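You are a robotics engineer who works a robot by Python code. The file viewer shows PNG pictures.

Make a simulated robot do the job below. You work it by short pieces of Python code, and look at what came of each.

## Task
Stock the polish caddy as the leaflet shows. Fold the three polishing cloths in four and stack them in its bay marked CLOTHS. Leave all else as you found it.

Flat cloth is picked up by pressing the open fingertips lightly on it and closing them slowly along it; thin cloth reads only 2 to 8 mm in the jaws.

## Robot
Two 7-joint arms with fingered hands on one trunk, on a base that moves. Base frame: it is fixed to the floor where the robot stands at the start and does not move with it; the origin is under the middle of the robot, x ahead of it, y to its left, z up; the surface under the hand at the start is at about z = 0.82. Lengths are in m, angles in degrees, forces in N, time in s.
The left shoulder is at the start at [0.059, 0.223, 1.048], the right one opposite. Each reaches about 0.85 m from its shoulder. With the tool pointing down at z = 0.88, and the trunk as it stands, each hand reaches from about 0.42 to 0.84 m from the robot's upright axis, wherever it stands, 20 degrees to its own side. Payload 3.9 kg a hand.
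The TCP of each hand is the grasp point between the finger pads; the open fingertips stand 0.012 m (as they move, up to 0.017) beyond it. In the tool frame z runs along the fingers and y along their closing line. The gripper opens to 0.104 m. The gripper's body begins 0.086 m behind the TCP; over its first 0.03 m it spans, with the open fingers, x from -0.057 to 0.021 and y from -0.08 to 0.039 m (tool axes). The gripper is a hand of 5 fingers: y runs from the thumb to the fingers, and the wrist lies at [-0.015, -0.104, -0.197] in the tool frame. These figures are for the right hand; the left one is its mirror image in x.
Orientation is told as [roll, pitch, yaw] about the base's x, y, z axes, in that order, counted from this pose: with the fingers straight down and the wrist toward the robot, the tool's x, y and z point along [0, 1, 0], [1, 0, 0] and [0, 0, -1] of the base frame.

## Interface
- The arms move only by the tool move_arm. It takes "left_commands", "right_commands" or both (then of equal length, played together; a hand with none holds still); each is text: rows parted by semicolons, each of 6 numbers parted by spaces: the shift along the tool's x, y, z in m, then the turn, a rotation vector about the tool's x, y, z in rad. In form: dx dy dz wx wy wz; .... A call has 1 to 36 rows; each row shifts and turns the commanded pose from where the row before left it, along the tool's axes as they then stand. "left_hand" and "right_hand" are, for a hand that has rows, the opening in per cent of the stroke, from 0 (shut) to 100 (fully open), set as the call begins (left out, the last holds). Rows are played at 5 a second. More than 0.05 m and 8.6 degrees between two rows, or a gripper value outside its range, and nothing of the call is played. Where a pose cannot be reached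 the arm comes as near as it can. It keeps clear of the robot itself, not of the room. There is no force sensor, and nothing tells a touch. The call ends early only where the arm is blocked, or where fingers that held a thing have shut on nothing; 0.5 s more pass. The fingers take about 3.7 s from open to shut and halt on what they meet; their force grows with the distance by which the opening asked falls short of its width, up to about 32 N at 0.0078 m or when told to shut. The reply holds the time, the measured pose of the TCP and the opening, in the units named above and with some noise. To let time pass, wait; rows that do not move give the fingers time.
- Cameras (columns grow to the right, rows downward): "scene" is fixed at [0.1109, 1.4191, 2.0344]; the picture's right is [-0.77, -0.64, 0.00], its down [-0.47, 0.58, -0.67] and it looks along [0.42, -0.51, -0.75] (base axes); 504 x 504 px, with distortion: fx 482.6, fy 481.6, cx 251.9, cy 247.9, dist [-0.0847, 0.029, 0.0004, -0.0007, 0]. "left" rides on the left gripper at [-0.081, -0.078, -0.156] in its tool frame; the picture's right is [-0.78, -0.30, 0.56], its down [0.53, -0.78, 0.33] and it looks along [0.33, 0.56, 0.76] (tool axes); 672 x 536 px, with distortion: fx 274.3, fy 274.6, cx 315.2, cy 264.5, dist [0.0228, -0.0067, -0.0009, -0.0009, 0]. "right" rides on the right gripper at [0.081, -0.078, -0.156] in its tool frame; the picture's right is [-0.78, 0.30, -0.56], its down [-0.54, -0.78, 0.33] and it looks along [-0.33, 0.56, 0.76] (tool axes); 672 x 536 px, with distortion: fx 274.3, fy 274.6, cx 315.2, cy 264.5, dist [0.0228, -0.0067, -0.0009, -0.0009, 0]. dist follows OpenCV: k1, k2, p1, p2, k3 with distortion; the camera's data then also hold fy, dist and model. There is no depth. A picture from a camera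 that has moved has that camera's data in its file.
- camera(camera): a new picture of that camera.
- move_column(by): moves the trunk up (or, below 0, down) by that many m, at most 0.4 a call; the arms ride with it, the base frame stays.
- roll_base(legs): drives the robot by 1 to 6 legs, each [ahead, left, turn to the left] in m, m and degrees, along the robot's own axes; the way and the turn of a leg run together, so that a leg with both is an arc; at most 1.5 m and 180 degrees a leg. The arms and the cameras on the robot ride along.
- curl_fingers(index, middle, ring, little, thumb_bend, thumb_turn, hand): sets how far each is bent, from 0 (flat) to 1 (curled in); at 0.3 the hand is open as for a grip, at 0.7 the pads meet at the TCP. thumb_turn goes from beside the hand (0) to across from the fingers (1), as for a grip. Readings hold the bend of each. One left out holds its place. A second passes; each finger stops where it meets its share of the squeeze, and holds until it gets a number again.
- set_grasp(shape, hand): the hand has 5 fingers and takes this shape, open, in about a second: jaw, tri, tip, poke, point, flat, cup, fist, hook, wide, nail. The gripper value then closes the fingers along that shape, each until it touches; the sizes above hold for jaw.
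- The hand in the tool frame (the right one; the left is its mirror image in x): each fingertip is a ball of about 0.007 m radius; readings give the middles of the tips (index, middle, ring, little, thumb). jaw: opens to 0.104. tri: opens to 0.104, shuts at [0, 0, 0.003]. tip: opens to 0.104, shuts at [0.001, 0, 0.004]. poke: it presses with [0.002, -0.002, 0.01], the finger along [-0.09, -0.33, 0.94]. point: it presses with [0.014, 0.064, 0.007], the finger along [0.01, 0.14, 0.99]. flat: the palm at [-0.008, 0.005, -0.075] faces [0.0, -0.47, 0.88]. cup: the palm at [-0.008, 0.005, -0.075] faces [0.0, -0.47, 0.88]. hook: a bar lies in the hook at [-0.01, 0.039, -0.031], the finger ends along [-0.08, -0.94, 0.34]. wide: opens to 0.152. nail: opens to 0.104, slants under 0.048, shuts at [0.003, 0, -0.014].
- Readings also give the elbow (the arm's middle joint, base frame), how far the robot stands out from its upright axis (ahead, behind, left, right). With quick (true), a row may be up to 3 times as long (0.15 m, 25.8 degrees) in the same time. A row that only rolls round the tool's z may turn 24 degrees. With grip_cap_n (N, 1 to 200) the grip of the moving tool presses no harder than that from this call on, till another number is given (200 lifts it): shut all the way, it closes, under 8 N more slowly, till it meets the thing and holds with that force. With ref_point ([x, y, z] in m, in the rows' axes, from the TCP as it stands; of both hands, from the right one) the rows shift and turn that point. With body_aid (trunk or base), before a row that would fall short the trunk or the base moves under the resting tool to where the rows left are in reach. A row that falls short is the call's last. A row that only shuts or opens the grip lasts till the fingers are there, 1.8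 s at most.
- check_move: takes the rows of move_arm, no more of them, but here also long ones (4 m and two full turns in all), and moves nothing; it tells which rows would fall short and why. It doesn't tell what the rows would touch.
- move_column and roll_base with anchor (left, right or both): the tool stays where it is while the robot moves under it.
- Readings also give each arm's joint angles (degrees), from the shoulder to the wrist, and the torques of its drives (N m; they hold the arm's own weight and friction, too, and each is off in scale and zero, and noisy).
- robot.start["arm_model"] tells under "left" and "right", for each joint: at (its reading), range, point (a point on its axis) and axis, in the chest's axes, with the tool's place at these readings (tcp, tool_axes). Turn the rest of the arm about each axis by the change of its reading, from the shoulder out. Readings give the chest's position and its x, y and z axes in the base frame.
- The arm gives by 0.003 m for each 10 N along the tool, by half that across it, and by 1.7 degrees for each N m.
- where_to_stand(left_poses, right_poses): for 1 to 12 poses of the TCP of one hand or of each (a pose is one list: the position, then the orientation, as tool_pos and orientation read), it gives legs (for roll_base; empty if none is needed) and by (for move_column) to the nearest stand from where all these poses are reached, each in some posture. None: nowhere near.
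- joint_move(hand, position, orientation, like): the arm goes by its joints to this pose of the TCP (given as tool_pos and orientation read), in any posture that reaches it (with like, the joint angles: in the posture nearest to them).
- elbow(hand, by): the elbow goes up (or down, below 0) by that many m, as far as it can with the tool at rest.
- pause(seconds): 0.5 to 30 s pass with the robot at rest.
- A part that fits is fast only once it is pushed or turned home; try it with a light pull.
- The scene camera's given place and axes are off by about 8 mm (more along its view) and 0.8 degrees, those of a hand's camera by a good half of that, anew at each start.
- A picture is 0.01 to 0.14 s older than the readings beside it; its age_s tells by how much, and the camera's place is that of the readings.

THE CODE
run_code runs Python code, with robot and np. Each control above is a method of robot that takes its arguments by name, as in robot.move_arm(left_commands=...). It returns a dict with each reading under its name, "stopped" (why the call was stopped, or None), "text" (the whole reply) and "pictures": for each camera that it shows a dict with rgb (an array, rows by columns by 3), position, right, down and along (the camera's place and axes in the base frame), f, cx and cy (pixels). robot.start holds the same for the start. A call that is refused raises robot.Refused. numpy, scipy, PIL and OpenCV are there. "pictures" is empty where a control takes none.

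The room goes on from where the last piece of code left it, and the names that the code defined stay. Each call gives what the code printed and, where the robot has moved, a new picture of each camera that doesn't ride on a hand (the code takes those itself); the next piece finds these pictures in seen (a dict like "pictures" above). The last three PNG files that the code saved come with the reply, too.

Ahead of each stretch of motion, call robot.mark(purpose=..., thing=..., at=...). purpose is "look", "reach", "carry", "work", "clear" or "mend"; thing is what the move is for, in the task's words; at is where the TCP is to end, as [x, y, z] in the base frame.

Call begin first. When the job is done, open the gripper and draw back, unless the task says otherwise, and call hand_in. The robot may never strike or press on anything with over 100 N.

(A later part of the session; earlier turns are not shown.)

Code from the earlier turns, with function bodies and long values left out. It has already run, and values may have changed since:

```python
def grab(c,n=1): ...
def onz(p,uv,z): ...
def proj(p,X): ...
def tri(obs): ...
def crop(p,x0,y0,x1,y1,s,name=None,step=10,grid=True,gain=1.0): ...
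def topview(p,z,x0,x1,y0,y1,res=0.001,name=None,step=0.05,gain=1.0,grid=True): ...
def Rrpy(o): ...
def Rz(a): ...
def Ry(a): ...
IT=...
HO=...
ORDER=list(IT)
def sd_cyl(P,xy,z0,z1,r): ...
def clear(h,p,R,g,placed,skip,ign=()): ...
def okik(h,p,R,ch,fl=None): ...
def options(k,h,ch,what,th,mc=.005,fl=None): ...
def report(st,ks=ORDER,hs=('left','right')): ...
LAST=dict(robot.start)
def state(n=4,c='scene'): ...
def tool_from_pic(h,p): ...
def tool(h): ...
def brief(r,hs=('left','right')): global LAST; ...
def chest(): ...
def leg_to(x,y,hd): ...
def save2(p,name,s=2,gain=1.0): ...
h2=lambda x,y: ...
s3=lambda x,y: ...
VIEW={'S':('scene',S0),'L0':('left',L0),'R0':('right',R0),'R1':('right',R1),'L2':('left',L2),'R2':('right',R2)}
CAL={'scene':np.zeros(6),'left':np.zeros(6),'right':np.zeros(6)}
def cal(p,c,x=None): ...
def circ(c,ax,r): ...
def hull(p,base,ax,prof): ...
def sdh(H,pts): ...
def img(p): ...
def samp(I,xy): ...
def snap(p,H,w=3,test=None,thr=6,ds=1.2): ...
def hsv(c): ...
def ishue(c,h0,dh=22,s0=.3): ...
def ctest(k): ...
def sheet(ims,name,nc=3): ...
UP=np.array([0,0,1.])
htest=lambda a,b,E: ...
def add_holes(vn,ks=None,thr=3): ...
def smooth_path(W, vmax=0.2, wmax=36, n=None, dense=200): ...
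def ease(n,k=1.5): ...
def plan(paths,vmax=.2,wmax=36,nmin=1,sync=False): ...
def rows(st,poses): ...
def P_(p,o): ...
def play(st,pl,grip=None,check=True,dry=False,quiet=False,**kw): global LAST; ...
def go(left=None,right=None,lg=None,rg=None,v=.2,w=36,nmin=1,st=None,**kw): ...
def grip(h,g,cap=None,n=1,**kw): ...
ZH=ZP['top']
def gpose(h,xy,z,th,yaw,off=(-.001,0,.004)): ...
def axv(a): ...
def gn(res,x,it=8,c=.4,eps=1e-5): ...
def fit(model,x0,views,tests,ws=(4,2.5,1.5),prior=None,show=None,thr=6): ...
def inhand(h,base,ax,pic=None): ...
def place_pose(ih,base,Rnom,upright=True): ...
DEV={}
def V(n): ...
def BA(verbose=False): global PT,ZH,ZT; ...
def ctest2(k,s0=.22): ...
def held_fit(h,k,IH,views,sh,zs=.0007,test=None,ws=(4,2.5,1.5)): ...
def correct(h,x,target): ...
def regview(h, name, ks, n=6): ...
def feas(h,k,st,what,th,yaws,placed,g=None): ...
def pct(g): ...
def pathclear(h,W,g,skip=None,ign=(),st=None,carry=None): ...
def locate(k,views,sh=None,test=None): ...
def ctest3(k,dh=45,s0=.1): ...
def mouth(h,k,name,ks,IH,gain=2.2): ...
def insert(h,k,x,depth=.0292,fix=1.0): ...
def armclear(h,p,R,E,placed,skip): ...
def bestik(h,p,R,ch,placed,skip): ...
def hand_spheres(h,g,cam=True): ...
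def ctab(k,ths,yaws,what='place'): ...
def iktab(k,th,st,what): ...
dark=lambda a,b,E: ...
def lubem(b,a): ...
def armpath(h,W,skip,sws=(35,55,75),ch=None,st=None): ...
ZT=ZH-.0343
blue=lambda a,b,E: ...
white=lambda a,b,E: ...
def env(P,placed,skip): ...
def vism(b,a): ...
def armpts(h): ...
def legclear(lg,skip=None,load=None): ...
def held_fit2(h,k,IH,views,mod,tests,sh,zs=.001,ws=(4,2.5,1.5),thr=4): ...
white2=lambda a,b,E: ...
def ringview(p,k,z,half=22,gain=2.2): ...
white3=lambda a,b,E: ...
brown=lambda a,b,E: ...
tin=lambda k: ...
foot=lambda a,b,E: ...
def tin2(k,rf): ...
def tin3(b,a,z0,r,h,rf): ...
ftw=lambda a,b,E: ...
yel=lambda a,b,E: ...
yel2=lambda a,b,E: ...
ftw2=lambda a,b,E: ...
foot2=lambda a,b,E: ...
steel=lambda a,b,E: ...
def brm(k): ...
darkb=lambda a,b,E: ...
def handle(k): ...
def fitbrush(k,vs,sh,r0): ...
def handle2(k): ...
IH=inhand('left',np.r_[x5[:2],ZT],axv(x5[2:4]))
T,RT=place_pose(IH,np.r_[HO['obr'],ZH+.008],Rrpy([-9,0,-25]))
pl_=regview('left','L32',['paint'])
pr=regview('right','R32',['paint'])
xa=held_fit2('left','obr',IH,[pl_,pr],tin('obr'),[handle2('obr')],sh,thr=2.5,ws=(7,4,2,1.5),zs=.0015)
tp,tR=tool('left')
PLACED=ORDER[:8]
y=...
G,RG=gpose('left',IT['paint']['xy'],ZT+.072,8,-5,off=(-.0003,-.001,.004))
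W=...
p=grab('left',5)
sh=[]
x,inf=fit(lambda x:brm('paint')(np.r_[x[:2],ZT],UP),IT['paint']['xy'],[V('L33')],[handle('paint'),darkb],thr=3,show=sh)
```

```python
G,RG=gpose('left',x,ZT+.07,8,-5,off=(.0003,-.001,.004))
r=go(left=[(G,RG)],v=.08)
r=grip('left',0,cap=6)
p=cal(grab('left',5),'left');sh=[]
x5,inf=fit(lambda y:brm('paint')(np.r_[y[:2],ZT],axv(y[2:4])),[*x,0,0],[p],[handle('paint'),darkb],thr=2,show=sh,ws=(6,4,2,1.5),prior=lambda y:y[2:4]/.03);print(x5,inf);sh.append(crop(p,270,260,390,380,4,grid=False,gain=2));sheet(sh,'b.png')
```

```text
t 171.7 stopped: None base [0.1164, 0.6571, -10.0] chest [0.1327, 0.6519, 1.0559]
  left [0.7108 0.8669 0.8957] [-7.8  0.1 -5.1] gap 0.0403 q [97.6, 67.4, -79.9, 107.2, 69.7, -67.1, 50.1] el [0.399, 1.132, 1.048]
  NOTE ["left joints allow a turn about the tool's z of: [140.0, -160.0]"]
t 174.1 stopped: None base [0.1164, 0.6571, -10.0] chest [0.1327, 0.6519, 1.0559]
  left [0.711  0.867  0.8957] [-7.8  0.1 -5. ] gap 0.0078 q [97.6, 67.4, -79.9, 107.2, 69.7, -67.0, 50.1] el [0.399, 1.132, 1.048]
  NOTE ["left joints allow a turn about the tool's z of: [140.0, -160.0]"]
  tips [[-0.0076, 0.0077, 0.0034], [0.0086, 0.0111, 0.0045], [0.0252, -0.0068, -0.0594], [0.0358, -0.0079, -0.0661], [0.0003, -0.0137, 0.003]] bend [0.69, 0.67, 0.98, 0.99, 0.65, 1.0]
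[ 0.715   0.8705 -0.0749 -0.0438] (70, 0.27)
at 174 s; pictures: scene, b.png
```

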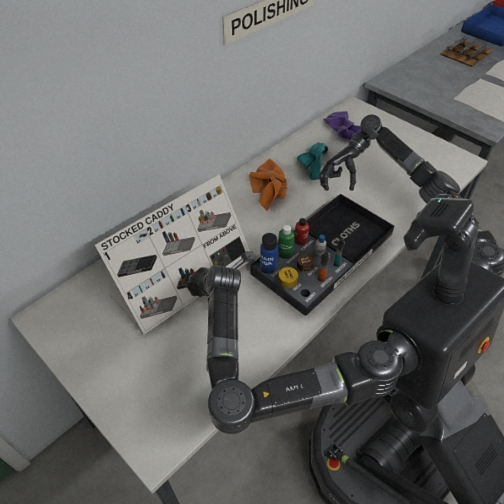

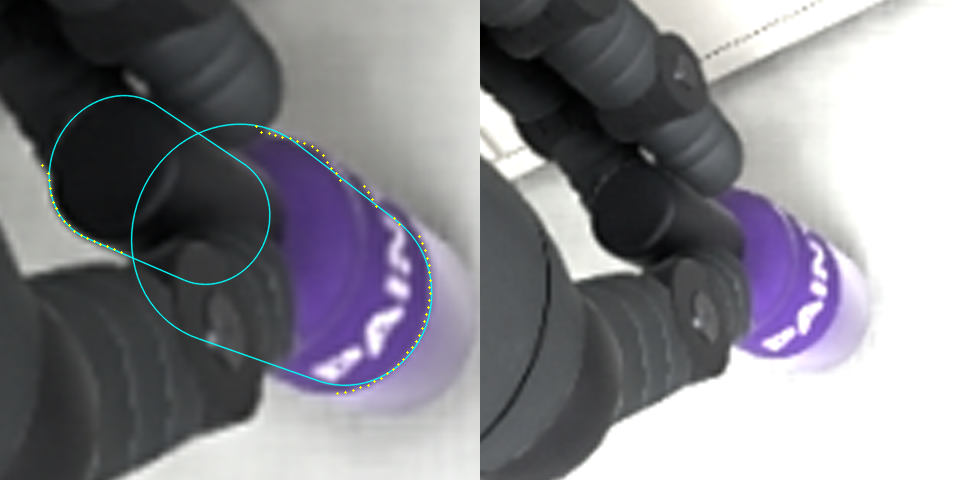

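```python
IH=inhand('left',np.r_[x,ZT],UP)
T,RT=place_pose(IH,np.r_[HO['paint'],ZH+.009],Rrpy([-8,0,-20]),False)
tp,tR=tool('left')
W=[(tp+[-.008,-.002,.03],tR),([.60,.80,.965],[-8,0,-12]),([.52,.725,.968],[-8,0,-18]),(T+[0,.006,.012],RT),(T,RT)]
pathclear('left',W,.016,'paint',carry=IH);print(clear('left',T-[0,0,.038],RT,.03,PLACED,'paint'));go(left=W+[(T-[0,0,.038],RT)],dry=True)
robot.mark(purpose='carry',thing='paint bottle',at=(T-[0,0,.038]).tolist())
r=go(left=W,v=.16)
pl_=cal(grab('left',6),'left',CAL['left']+DEV['L32']);pr=cal(grab('right',6),'right',CAL['right']+DEV['R32']);sh=[]
purp=lambda a,b,E: ishue(a,272,35,.1)&(a.mean(1)>25)&((hsv(b)[:,1]<.2)|(b.max(1)<22))&~ishue(b,272,25,.12)
xa=held_fit2('left','paint',IH,[pl_,pr],brm('paint'),[purp,darkb],sh,thr=2.5,ws=(7,4,2,1.5),zs=.0015);sheet(sh+ringview(pl_,'paint',xa[2],30),'b.png',2)
```

```text
hand 46 mm to obr at 29/30; load 20 mm to caddy at 26
(np.float64(0.011606819947581885), 'wax')
in reach, rows 12
t 177.2 stopped: None base [0.1164, 0.6571, -10.0] chest [0.1325, 0.6513, 1.0559]
  left [0.5178 0.6699 0.9399] [ -8.3  -0.3 -20.1] gap 0.0076 q [108.0, 45.7, -78.4, 137.4, 70.7, -85.1, 84.9] el [0.48, 1.042, 1.089]
  NOTE ["left joints allow a turn about the tool's z of: [240.0, -140.0]"]
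foot-hole mm [-4.5 -4.2 10.2] tilt deg [3.  2.3] moved [-4.4 -3.1  0.3] (132, 0.27) [0.1 0.1 0.1 3.5 4.4]
at 177 s; pictures: scene, b.png
```

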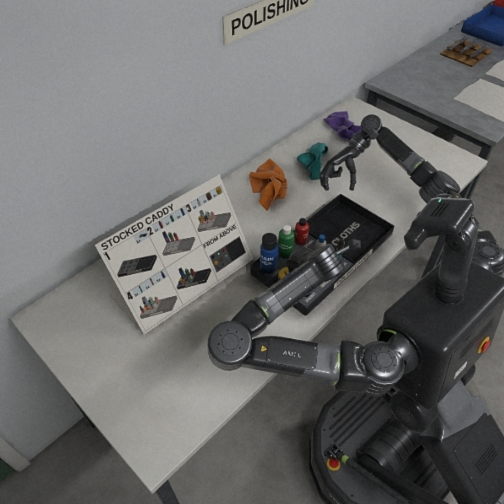

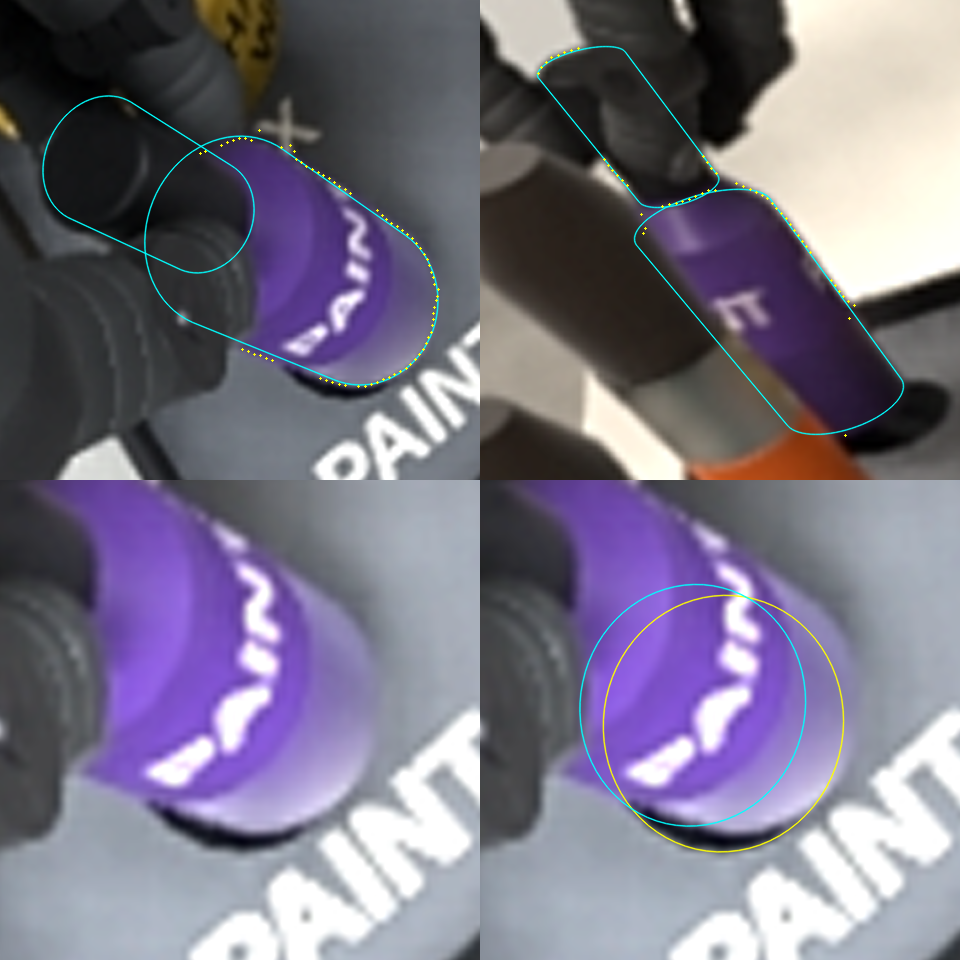

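```python
T,RT,IH=correct('left',xa,np.r_[HO['paint'],ZH+.003])
r=go(left=[(T,RT)],v=.03,nmin=2)
pl_=cal(grab('left',6),'left',CAL['left']+DEV['L32']);pr=cal(grab('right',6),'right',CAL['right']+DEV['R32']);sh=[]
purp2=lambda a,b,E: purp(a,b,E)&(a.mean(1)>b.mean(1)-25)
xa=held_fit2('left','paint',IH,[pl_,pr],brm('paint'),[purp2,darkb],sh,thr=2.5,ws=(1.5,1.2),zs=.001);sheet(sh+ringview(pl_,'paint',xa[2],26)+ringview(pr,'paint',xa[2],16,3.5),'b.png',2)
```

```text
t 178.9 stopped: None base [0.1164, 0.6571, -10.0] chest [0.1329, 0.6511, 1.0549]
  left [0.5187 0.6725 0.9324] [ -5.2  -2.  -20.2] gap 0.0081 q [109.6, 44.6, -81.3, 138.8, 67.8, -86.5, 86.1] el [0.483, 1.037, 1.094]
  NOTE ["left joints allow a turn about the tool's z of: [240.0, -140.0]"]
foot-hole mm [-0.6  1.9  2.8] tilt deg [ 0.4 -0. ] moved [-0.4  0.4  0.4] (89, 0.22) [0.3 0.2 0.2 6.1 5.1]
at 179 s; pictures: scene, b.png
```

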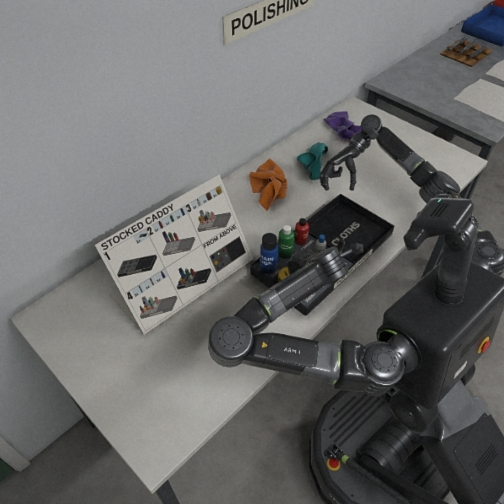

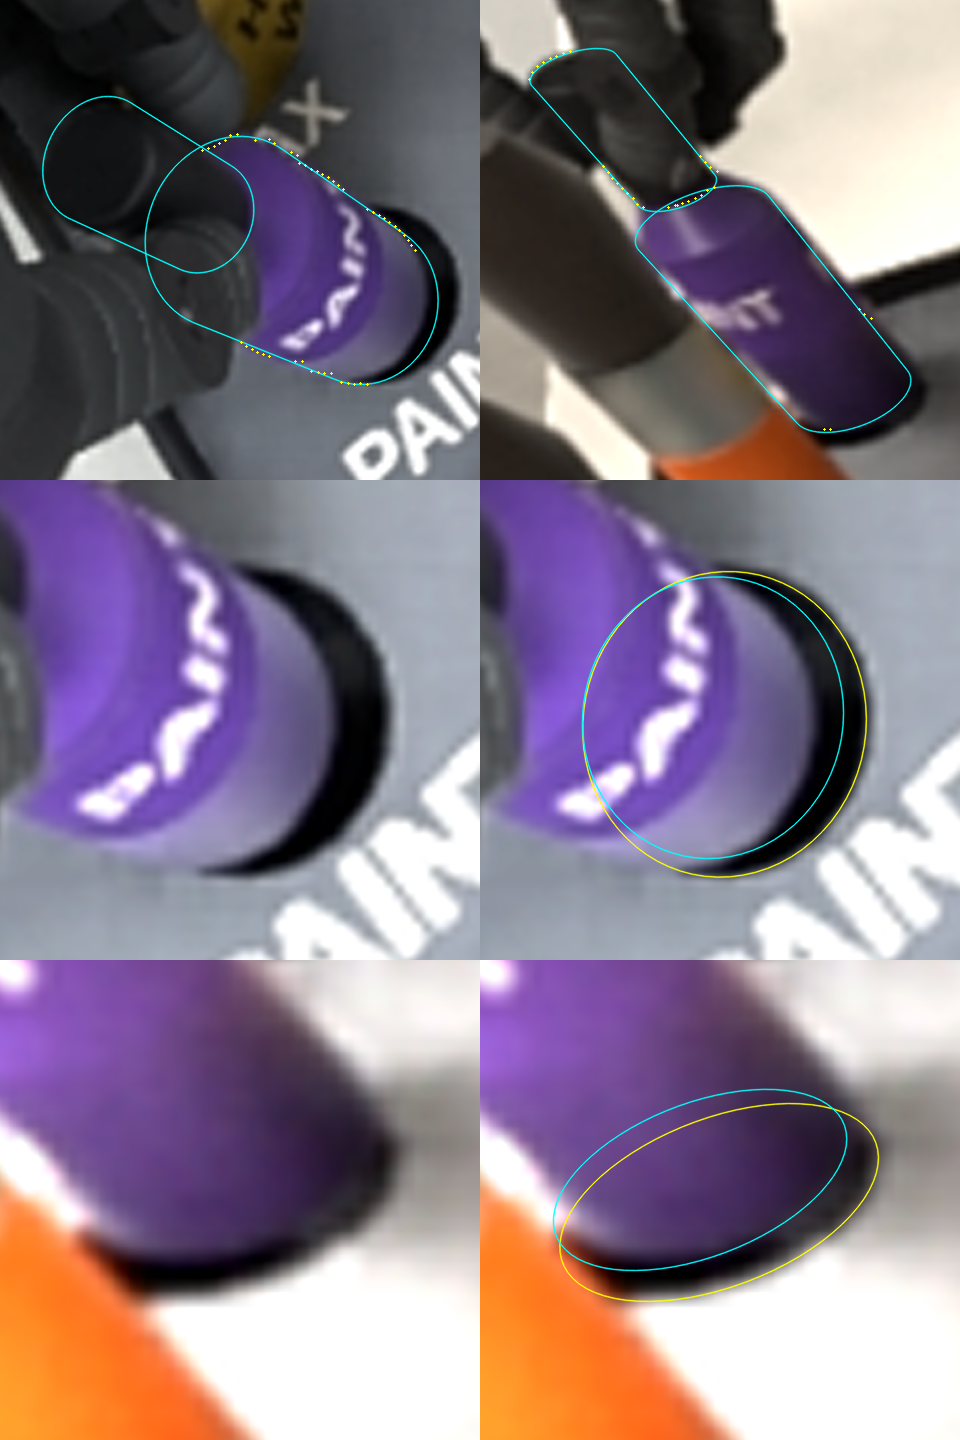

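```python
sh=[]
xa=held_fit2('left','paint',IH,[pl_,pr],brm('paint'),[purp2,darkb],sh,thr=2.5,ws=(3.5,2,1.2),zs=.001);sheet(sh,'b.png',2)
```

```text
foot-hole mm [-0.6  1.8  2.8] tilt deg [ 0.4 -0. ] moved [-0.4  0.4  0.4] (89, 0.23) [0.3 0.2 0.2 6.1 5.1]
at 179 s; pictures: b.png
```

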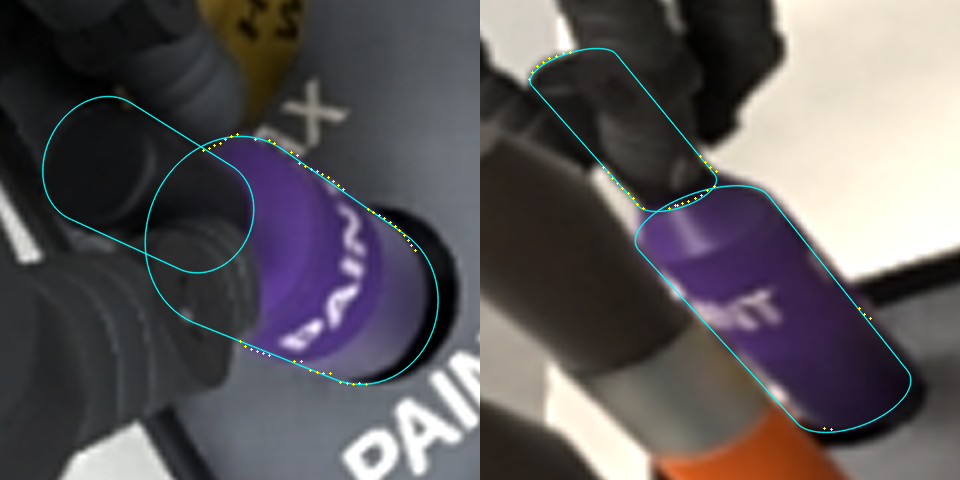

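```python
sh=[]
purp3=lambda a,b,E: purp2(a,b,E)|((b.mean(1)<24)&(a.mean(1)>b.mean(1)+10)&(a[:,2]>a[:,1]+2))
xa=held_fit2('left','paint',IH,[pl_,pr],brm('paint'),[purp3,darkb],sh,thr=2.5,ws=(3.5,2,1.2),zs=.002);sheet(sh,'b.png',2)
```

```text
foot-hole mm [-0.2  2.1  2.8] tilt deg [ 0.2 -0.4] moved [-0.1  0.6  0.4] (98, 0.24) [0.3 0.2 0.2 5.7 4.8]
at 179 s; pictures: b.png
```

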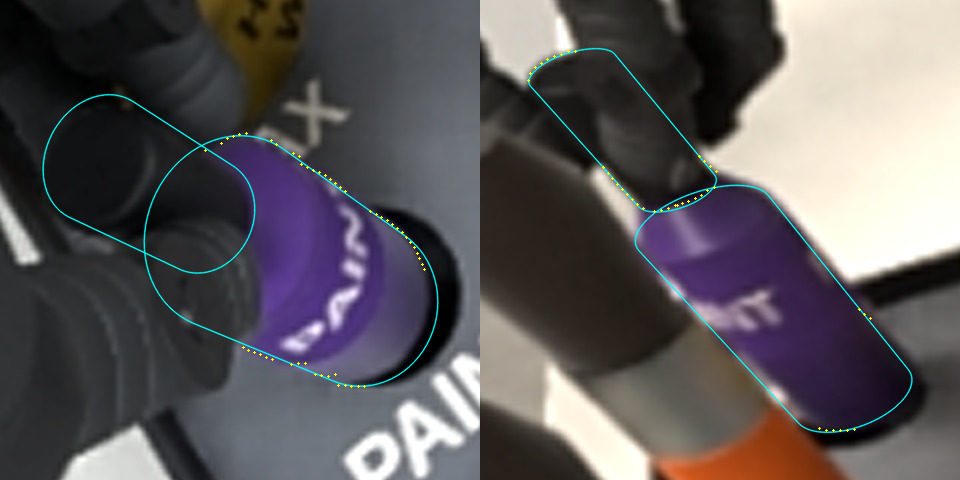

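```python
c=proj(pl_,np.r_[HO['paint'],xa[2]]);F=onz(pl_,c+[-3.0,.9],xa[2]);print((F[:2]-HO['paint'])*1000)
tp,tR=tool('left');d=np.r_[HO['paint']-F[:2],-.0008]
r=go(left=[(tp+d,tR)],v=.02,nmin=2)
pl_=cal(grab('left',6),'left',CAL['left']+DEV['L32']);pr=cal(grab('right',6),'right',CAL['right']+DEV['R32'])
sheet(ringview(pl_,'paint',xa[2]-.0008,26)+ringview(pr,'paint',xa[2]-.0008,16,3.5),'b.png',2)
```

```text
[1.4268 2.4692]
t 179.5 stopped: None base [0.1164, 0.6571, -10.0] chest [0.1329, 0.6509, 1.0549]
  left [0.5171 0.6696 0.9321] [ -5.2  -2.  -20.1] gap 0.0083 q [109.6, 43.9, -81.4, 138.8, 67.7, -86.8, 86.8] el [0.485, 1.034, 1.095]
  NOTE ["left joints allow a turn about the tool's z of: [240.0, -140.0]"]
at 180 s; pictures: scene, b.png
```

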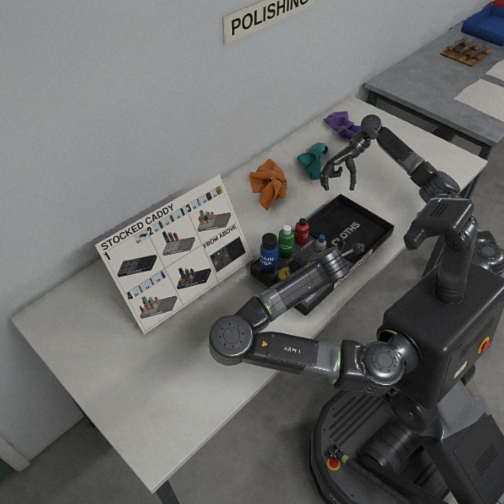

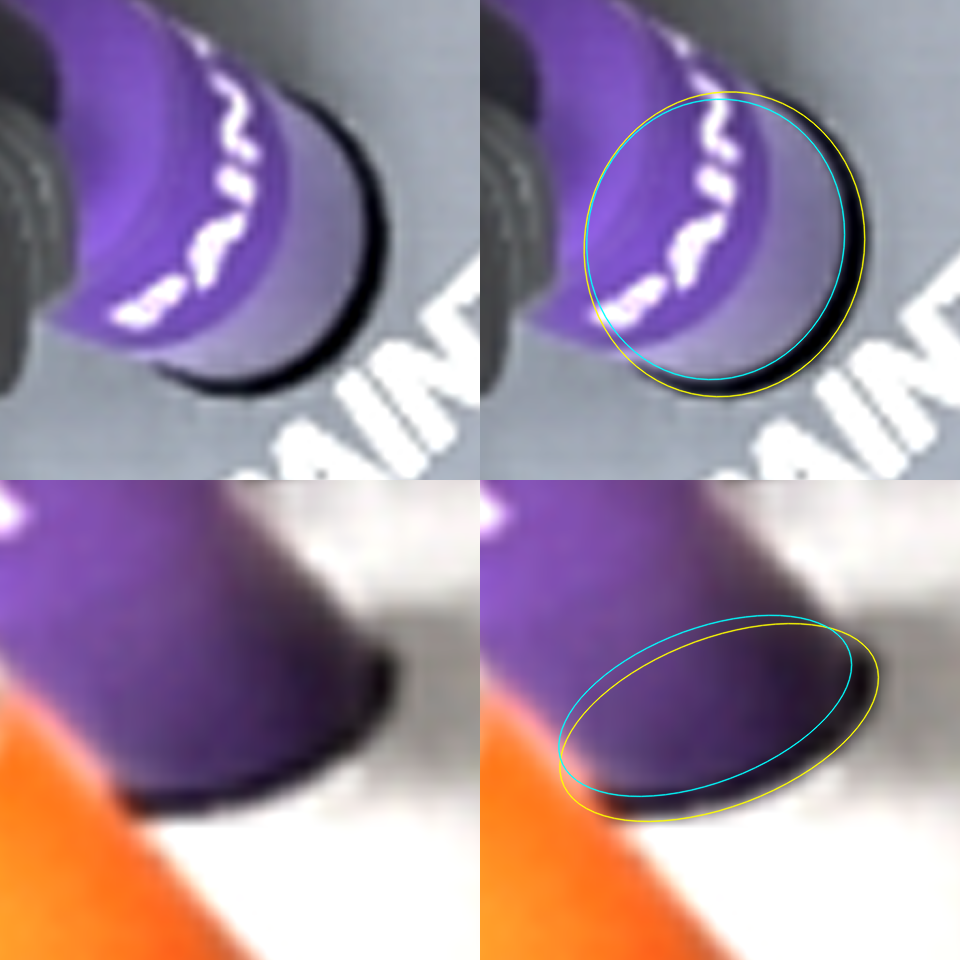

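```python
insert('left','paint',np.r_[HO['paint'],ZH+.0022],depth=.029)
p=grab('right',3);crop(p,0,130,260,350,3.5,'c.png',grid=False,gain=1.8);
```

```text
t 181.2 stopped: None base [0.1164, 0.6571, -10.0] chest [0.1329, 0.651, 1.055]
  left [0.5175 0.6692 0.9017] [ -5.2  -2.1 -20.2] gap 0.0064 q [105.4, 44.1, -84.4, 140.2, 61.1, -85.7, 88.2] el [0.487, 1.034, 1.075]
  NOTE ["left joints allow a turn about the tool's z of: [250.0, -130.0]"]
dtq [-1.23  1.44 -0.74  0.53  0.34 -0.06 -0.07] short mm [ 0.5 -0.4  0.8]
at 181 s; pictures: scene, b.png, c.png
```

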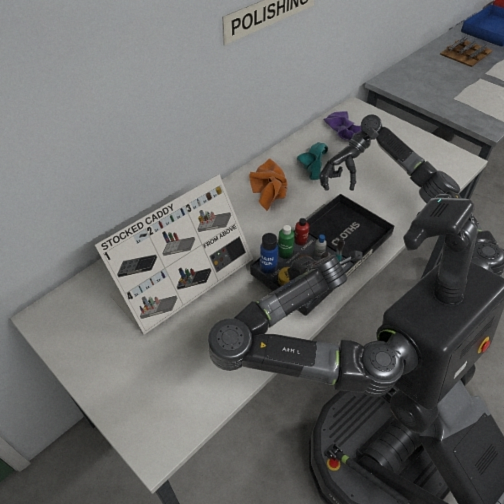

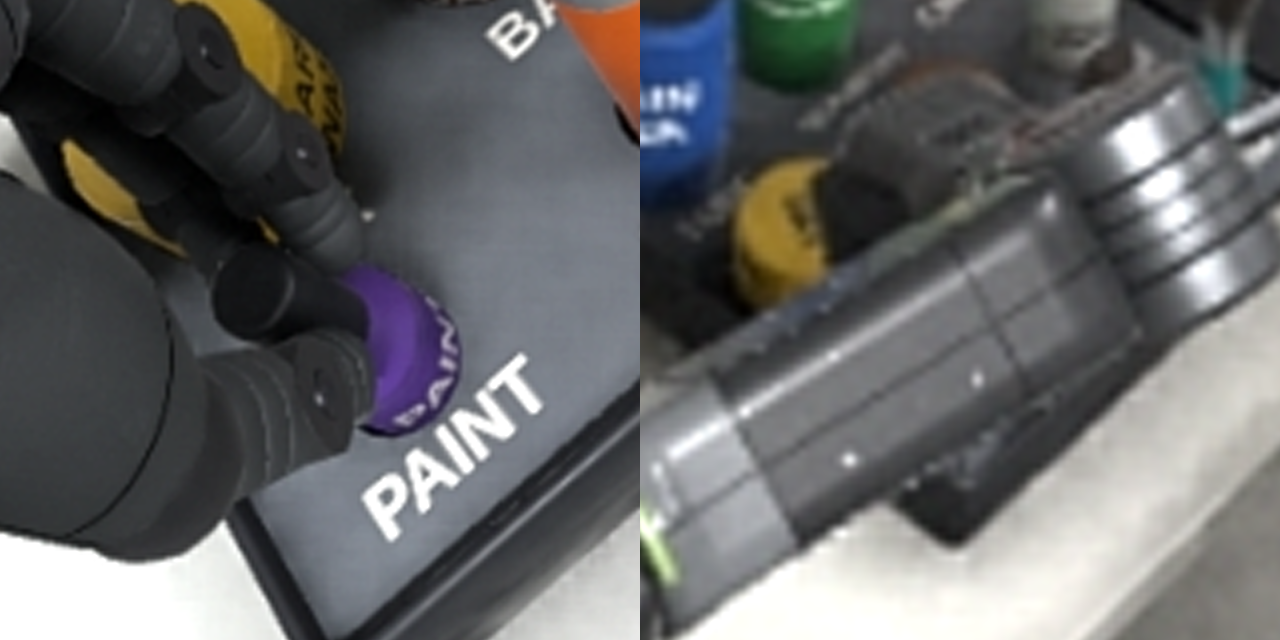

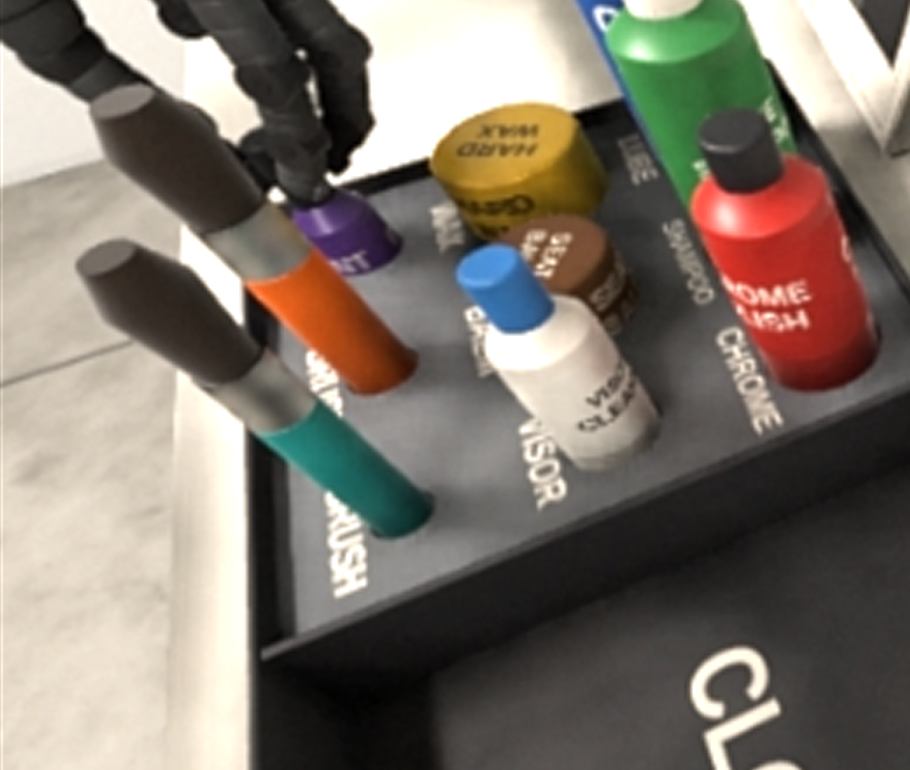

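```python
tp,tR=tool('left')
robot.mark(purpose='clear',thing='paint bottle',at=(tp+[0,0,.05]).tolist())
r=grip('left',pct(.03))
PLACED=ORDER[:]
def world(rel,yaw):
    b=LAST['robot x, y, heading'];return Rz(b[2])@np.array(rel)+[b[0],b[1],0],yaw+b[2]
robot.mark(purpose='reach',thing='purple polishing cloth',at=[.8,-.17,.85])
pL,yL=world([.52,.17,1.06],-22);pR,yR=world([.55,-.22,1.05],25)
WL=[(tp+[-.002,.004,.045],tR),([.56,.72,1.02],[-10,0,-26]),(pL,[-15,0,yL])];WR=[(pR,[20,0,yR])]
pathclear('left',WL,.04);pathclear('right',WR,.069);print(pL,pR)
r=go(left=WL,right=WR,lg=pct(.05),v=.15)
pl_=grab('left',4);pr=grab('right',4);VIEW['L34']=('left',pl_);VIEW['R34']=('right',pr);save2(pr,'c.png',gain=1.2)
lg=leg_to(.11,-.05,-5);c=legclear(lg)
if c>.03:
    r=robot.roll_base(legs=[lg]);brief(r)
    for h,n in(('left','L35'),('right','R35')): VIEW[n]=(h,grab(h,5))
    save2(VIEW['L35'][1],'a.png');save2(VIEW['R35'][1],'b.png')
```

```text
t 182.9 stopped: None base [0.1164, 0.6571, -10.0] chest [0.1329, 0.651, 1.0549]
  left [0.5173 0.6694 0.9008] [ -5.2  -2.  -20.2] gap 0.0316 q [105.3, 44.1, -84.4, 140.2, 61.0, -85.7, 88.2] el [0.487, 1.034, 1.075]
  NOTE ["left joints allow a turn about the tool's z of: [250.0, -130.0]"]
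  tips [[-0.0086, 0.0219, 0.0041], [0.0096, 0.0222, 0.0039], [0.0249, -0.0072, -0.0564], [0.0364, -0.0074, -0.0614], [0.0, -0.0237, 0.0023]] bend [0.59, 0.59, 0.95, 0.96, 0.57, 1.0]
hand 12 mm to paint at 0/23
hand 73 mm to caddy at 0/12
[0.658  0.7342 1.06  ] [0.6198 0.3449 1.05  ]
t 186.3 stopped: None base [0.1164, 0.6571, -10.0] chest [0.1327, 0.6515, 1.0551]
  left [0.6567 0.7346 1.0603] [-14.7  -0.3 -31.8] gap 0.0491 q [112.0, 51.4, -69.6, 99.0, 95.9, -78.9, 34.0] el [0.458, 1.07, 1.102]
  right [0.6203 0.3448 1.0501] [20.  -0.1 15. ] gap 0.0687 q [100.8, 51.7, -57.1, 87.6, 97.9, -83.0, 20.0] el [0.303, 0.146, 1.064]
  NOTE ["left joints allow a turn about the tool's z of: [100.0, -140.0]", "right joints allow a turn about the tool's z of: [130.0, -80.0]"]
leg [0.086, -0.7021, 5.0] clear (np.float64(0.05898285664261508), 'lube', np.float64(0.08))
t 190.7 stopped: None base [0.105, -0.0506, -5.0] chest [0.1287, -0.0512, 1.0551]
  left [0.6446 0.0749 1.0604] [-14.7  -0.2 -27.1] gap 0.0491 q [112.0, 51.3, -69.6, 98.9, 95.9, -78.9, 34.0] el [0.418, 0.393, 1.102]
  right [ 0.6396 -0.3167  1.0496] [20.  -0.1 19.7] gap 0.0687 q [100.7, 51.7, -57.0, 87.7, 97.8, -82.9, 20.0] el [0.34, -0.541, 1.064]
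at 191 s; pictures: scene, c.png, a.png, b.png
```

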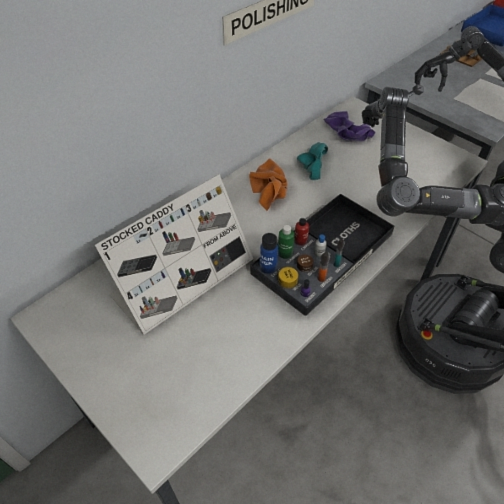

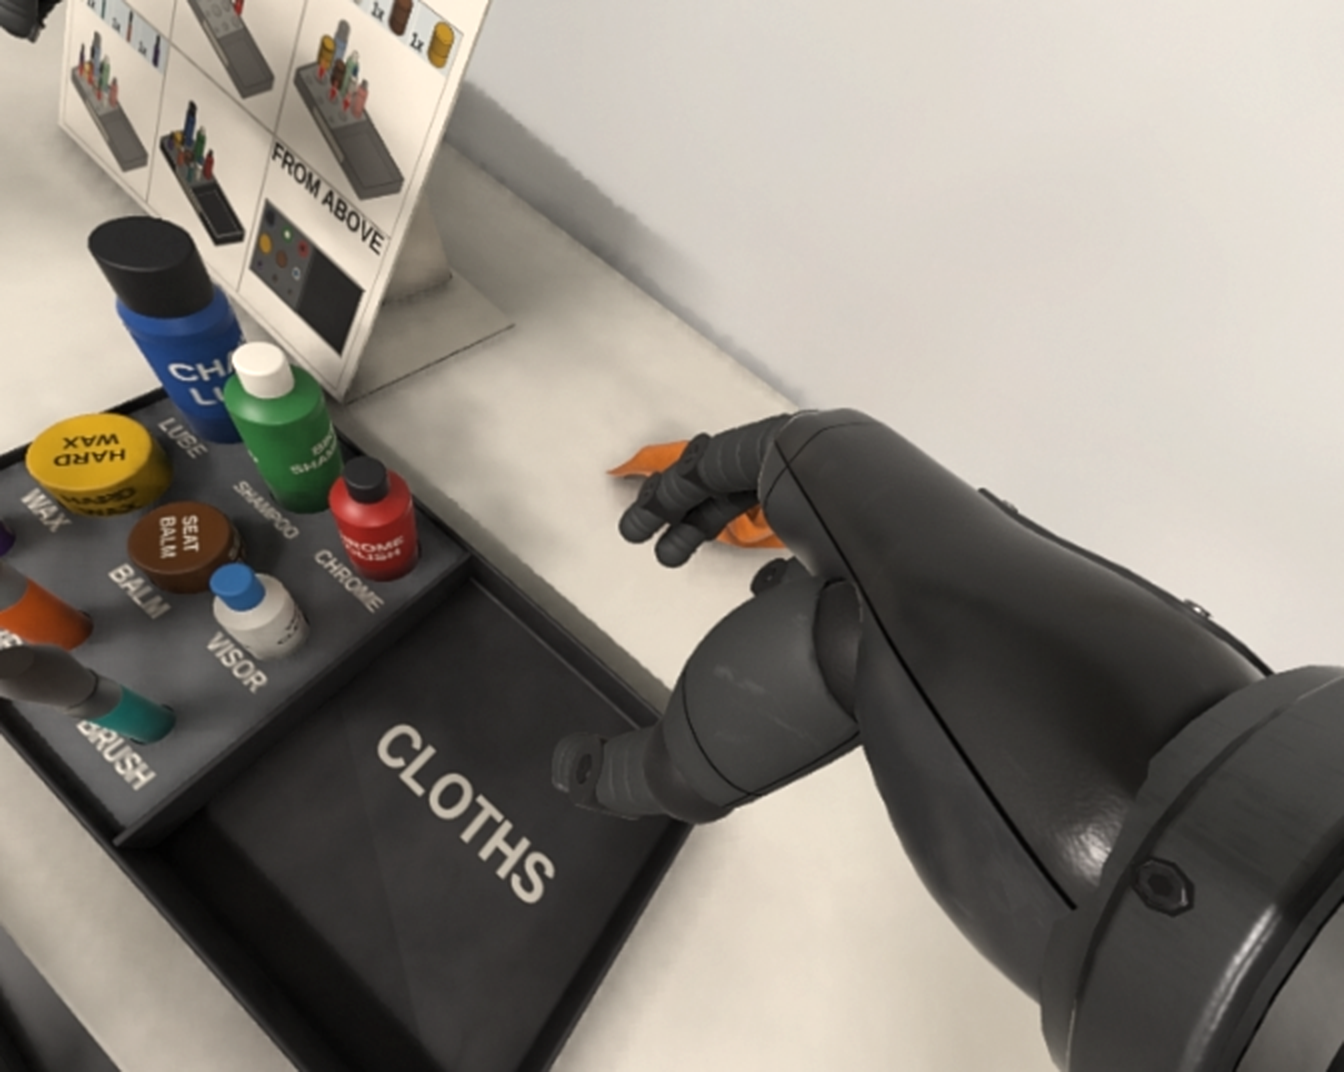

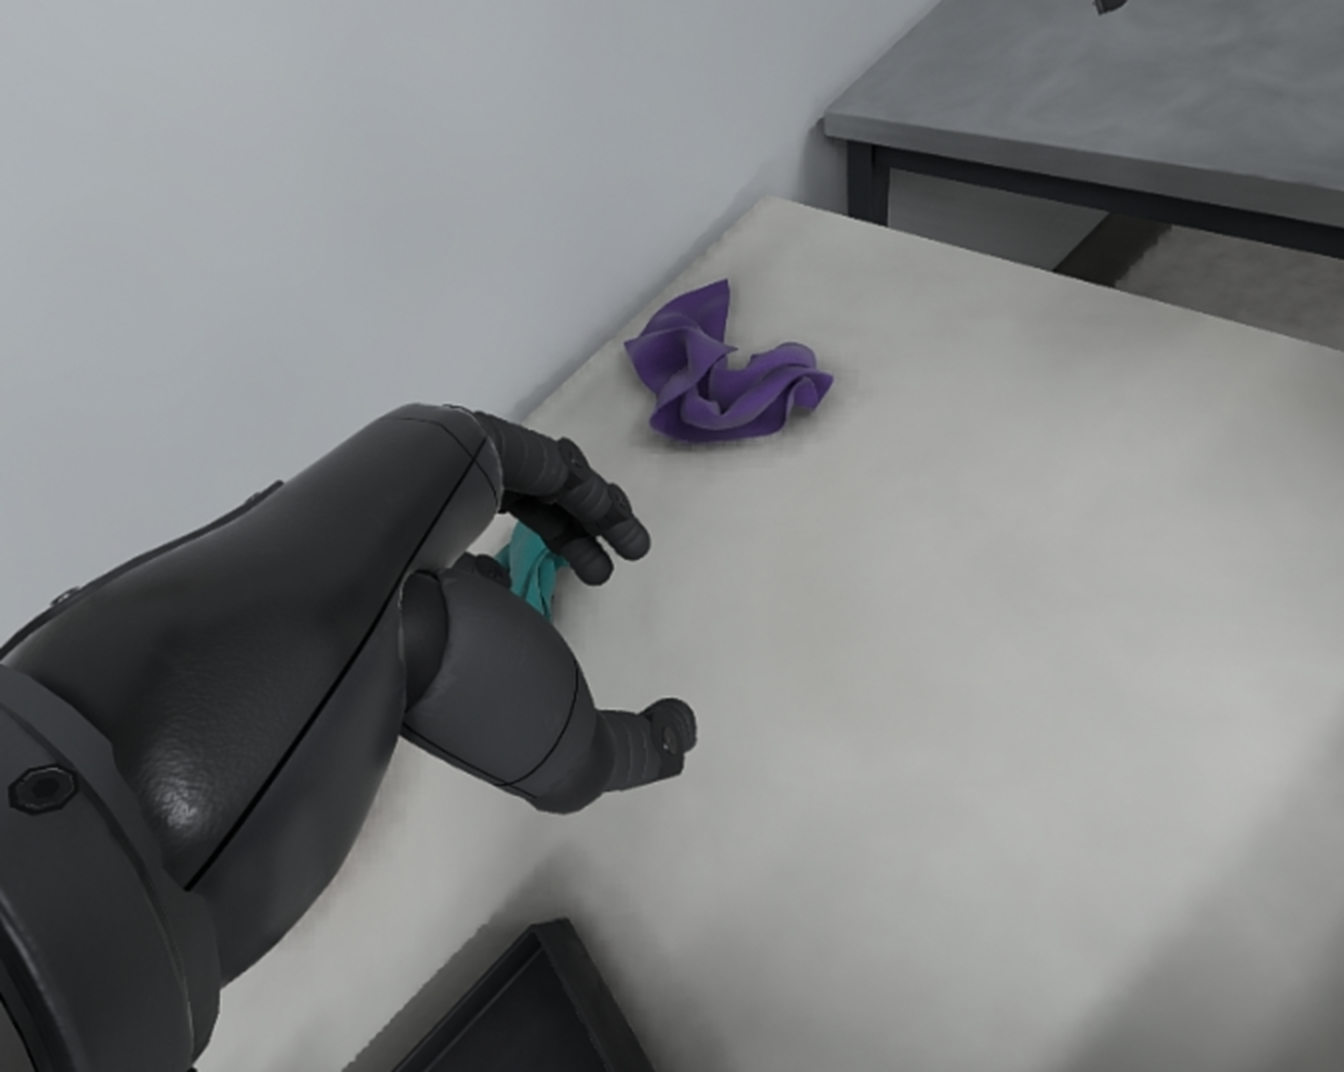

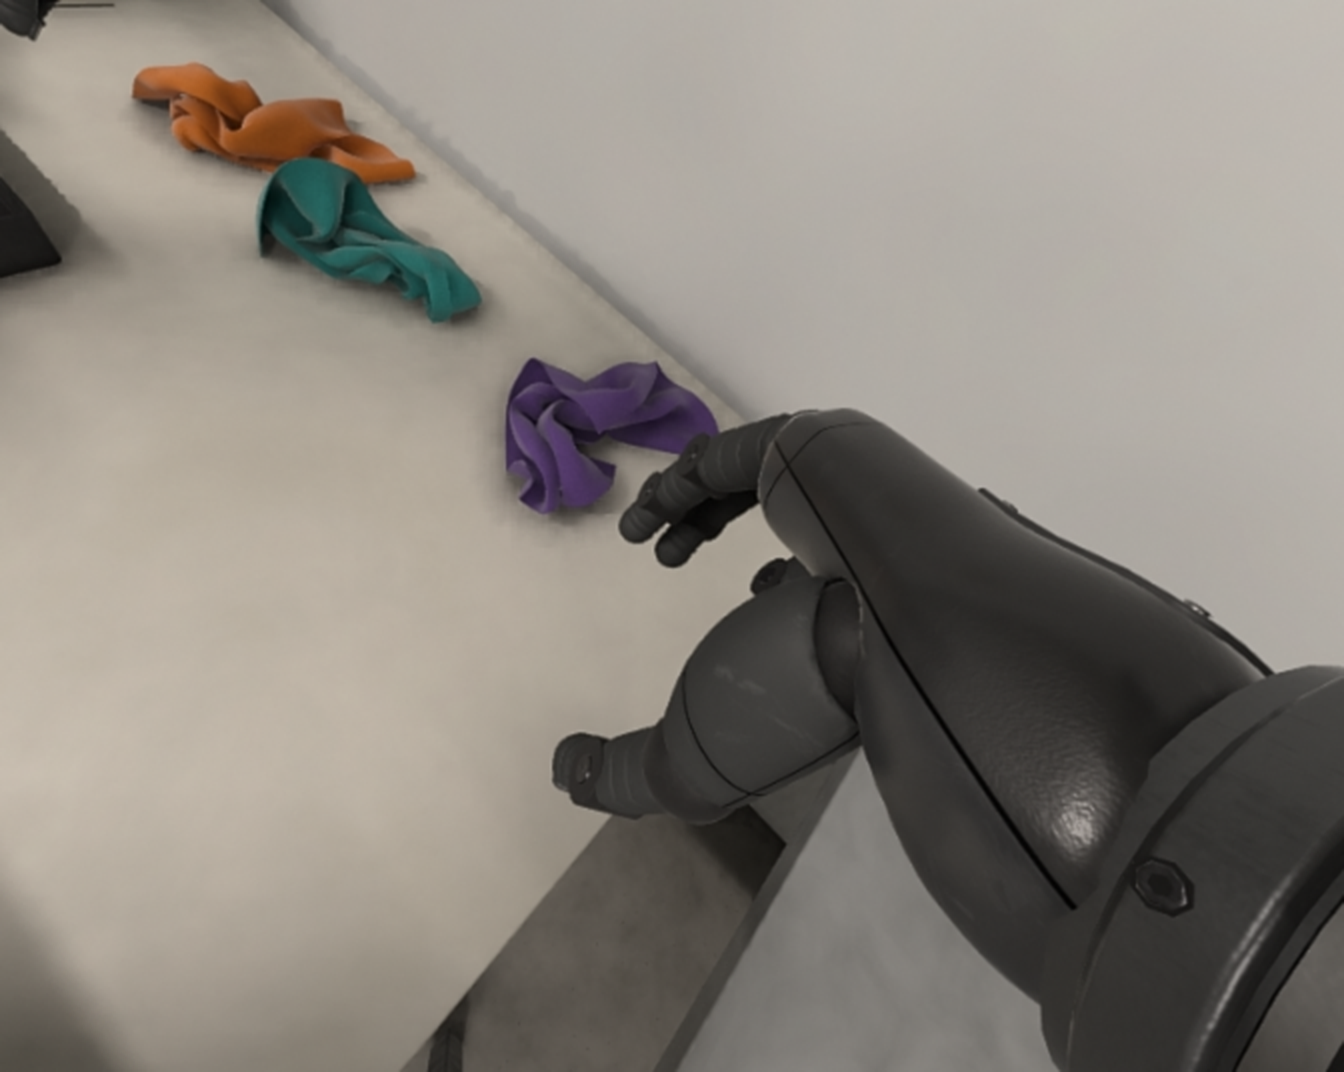

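```python
X,e=tri([(V('R1'),h2(857,354)),(V('L35'),h2(824,117)),(V('S'),s3(1095,253))]);print('grey table corner',X,e);GT=X
def zoom(p,X,half=.13,size=700,gain=1.8,step=10,grid=True):
    c=proj(p,X);d=np.linalg.norm(X-p['position']);hw=max(np.abs(proj(p,X+half*np.array(p['right']))-c).max(),np.abs(proj(p,X+half*np.array(p['down']))-c).max());o=np.round(c-hw)
    return crop(p,o[0],o[1],o[0]+2*hw+.01,o[1]+2*hw+.01,size/(2*hw),step=step if hw<70 else 20,gain=gain,grid=grid)[:size,:size]
C=np.array([.89,-.17,.84])
sheet([zoom(V(v),C,.125,gain=2.2) for v in('L35','R35','R0','R1')],'a.png',2)
```

```text
grey table corner [ 0.9993 -0.5147  0.8411] [array([-0.5,  1.8]), array([ 0.1, -0.1]), array([-0.2, -0.7])]
at 191 s; pictures: a.png
```

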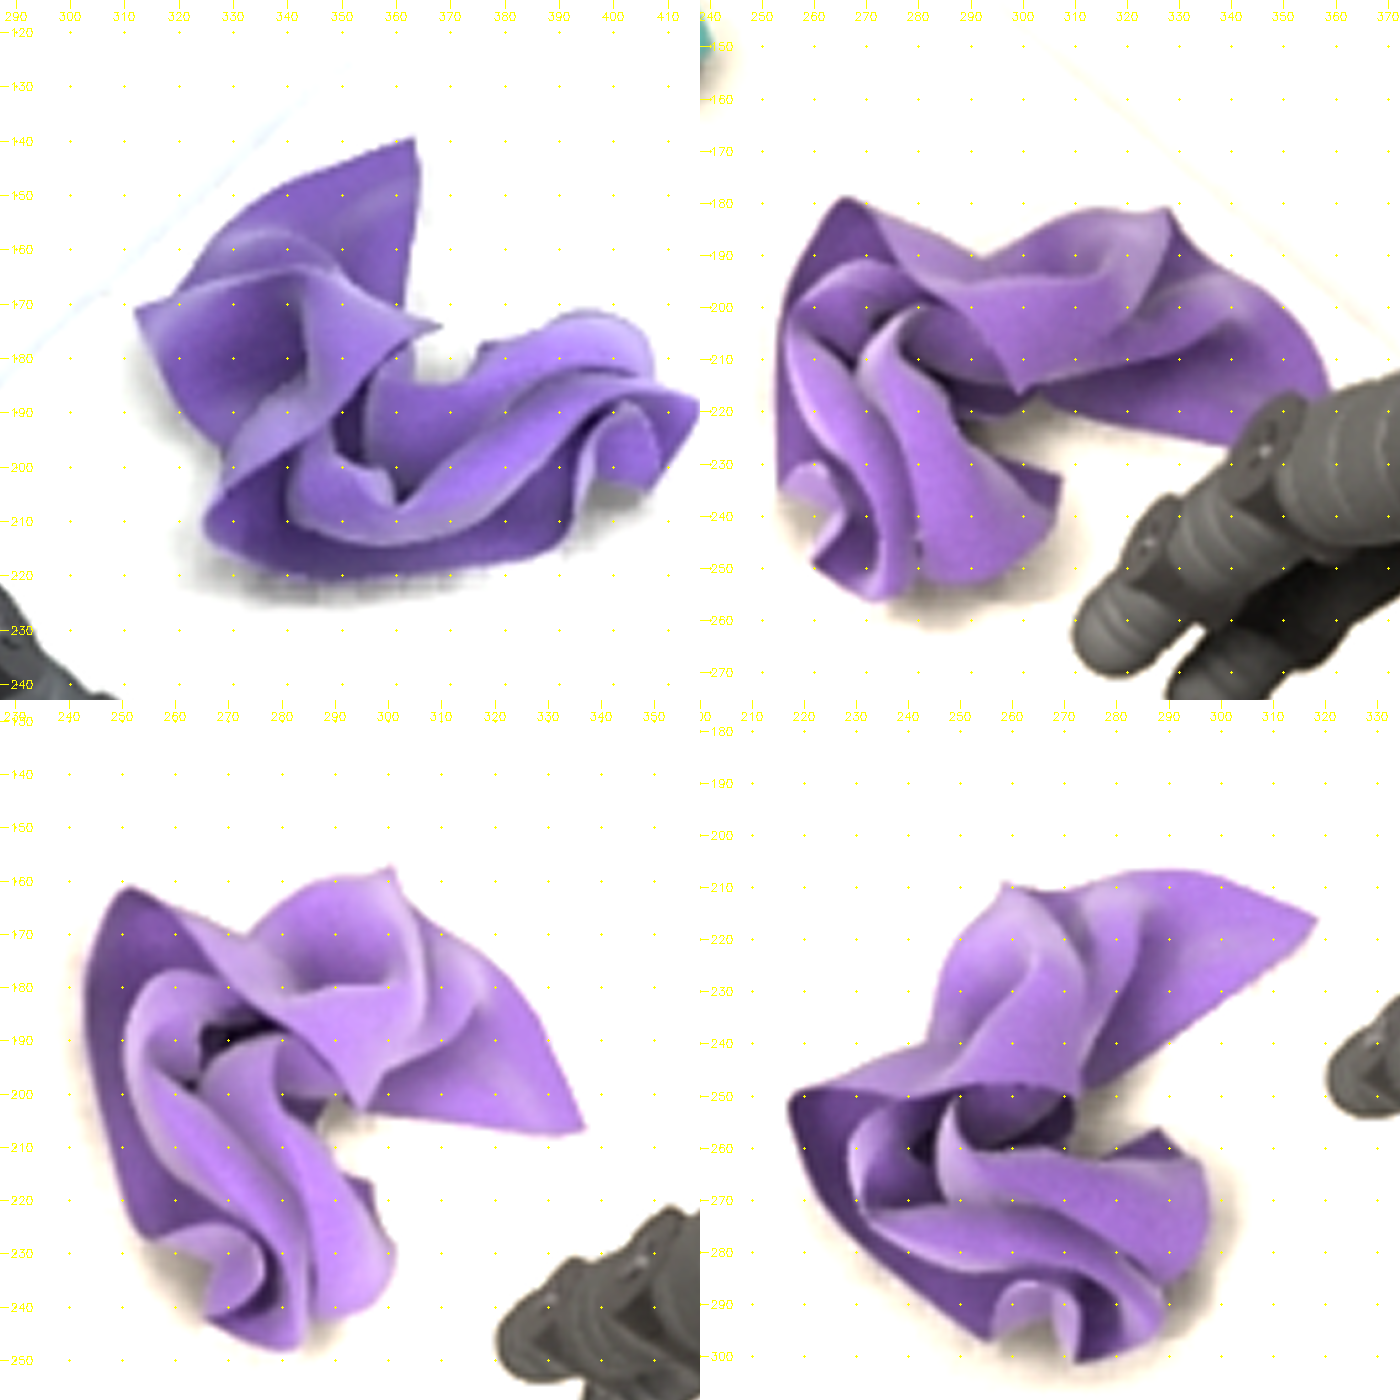

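```python
def T3(**kw):
    X,e=tri([(V(v),np.array(uv,float)) for v,uv in kw.items()]);print(X,[a.tolist() for a in e]);return X
A=T3(L35=(363.3,139.3),R0=(337,206.5),R1=(318.5,216))
B=T3(L35=(368,174),R35=(299.5,216.5),R0=(294.5,203))
K=T3(L35=(311.7,171),R35=(328,181),R0=(300.7,157),R1=(258.5,209))
K2=T3(L35=(325,212),R35=(266,179),R0=(251.5,161),R1=(217,250))
Cc=T3(R35=(307.3,232.5),R0=(297,217),R1=(288,256.3),L35=(375,177))
D=T3(L35=(406,205),R35=(259.5,249),R0=(265.5,242.5),R1=(272,301))
M=T3(L35=(345,163),R35=(320,208),R0=(304,191))
print(np.linalg.norm(A-K)+np.linalg.norm(K-M)+np.linalg.norm(M-B),np.linalg.norm(B-K2)+np.linalg.norm(K2-D))
a=topview(V('L35'),ZT+.003,.72,1.05,-.33,0.,.0005,gain=1.8);b=topview(V('R0'),ZT+.003,.72,1.05,-.33,0.,.0005,gain=1.8);sheet([a,b],'a.png')
```

```text
[ 0.9494 -0.2729  0.8286] [[-0.2, 0.3], [0.5, 0.5], [-0.4, -0.1]]
[ 0.8552 -0.181   0.8544] [[-0.1, 0.4], [0.1, -0.7], [0.3, 0.7]]
[ 0.9933 -0.152   0.8326] [[0.1, 0.4], [-0.1, -0.1], [0.3, 0.3], [-0.1, -0.3]]
[ 0.8791 -0.0802  0.8471] [[-0.7, -0.8], [-0.3, 0.1], [-0.4, 0.4], [0.2, 0.2]]
[ 0.8623 -0.2036  0.8219] [[0.2, 0.1], [0.1, -0.2], [-0.3, -0.3], [0.4, 0.3]]
[ 0.7686 -0.1721  0.8271] [[0.3, -0.2], [0.1, 0.4], [-0.3, -0.6], [-0.1, 0.0]]
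[ 0.9156 -0.1891  0.8428] [[3.0, 3.5], [1.3, -1.7], [1.6, -2.0]]
0.2774073451460549 0.24907119038364467
at 191 s; pictures: a.png
```

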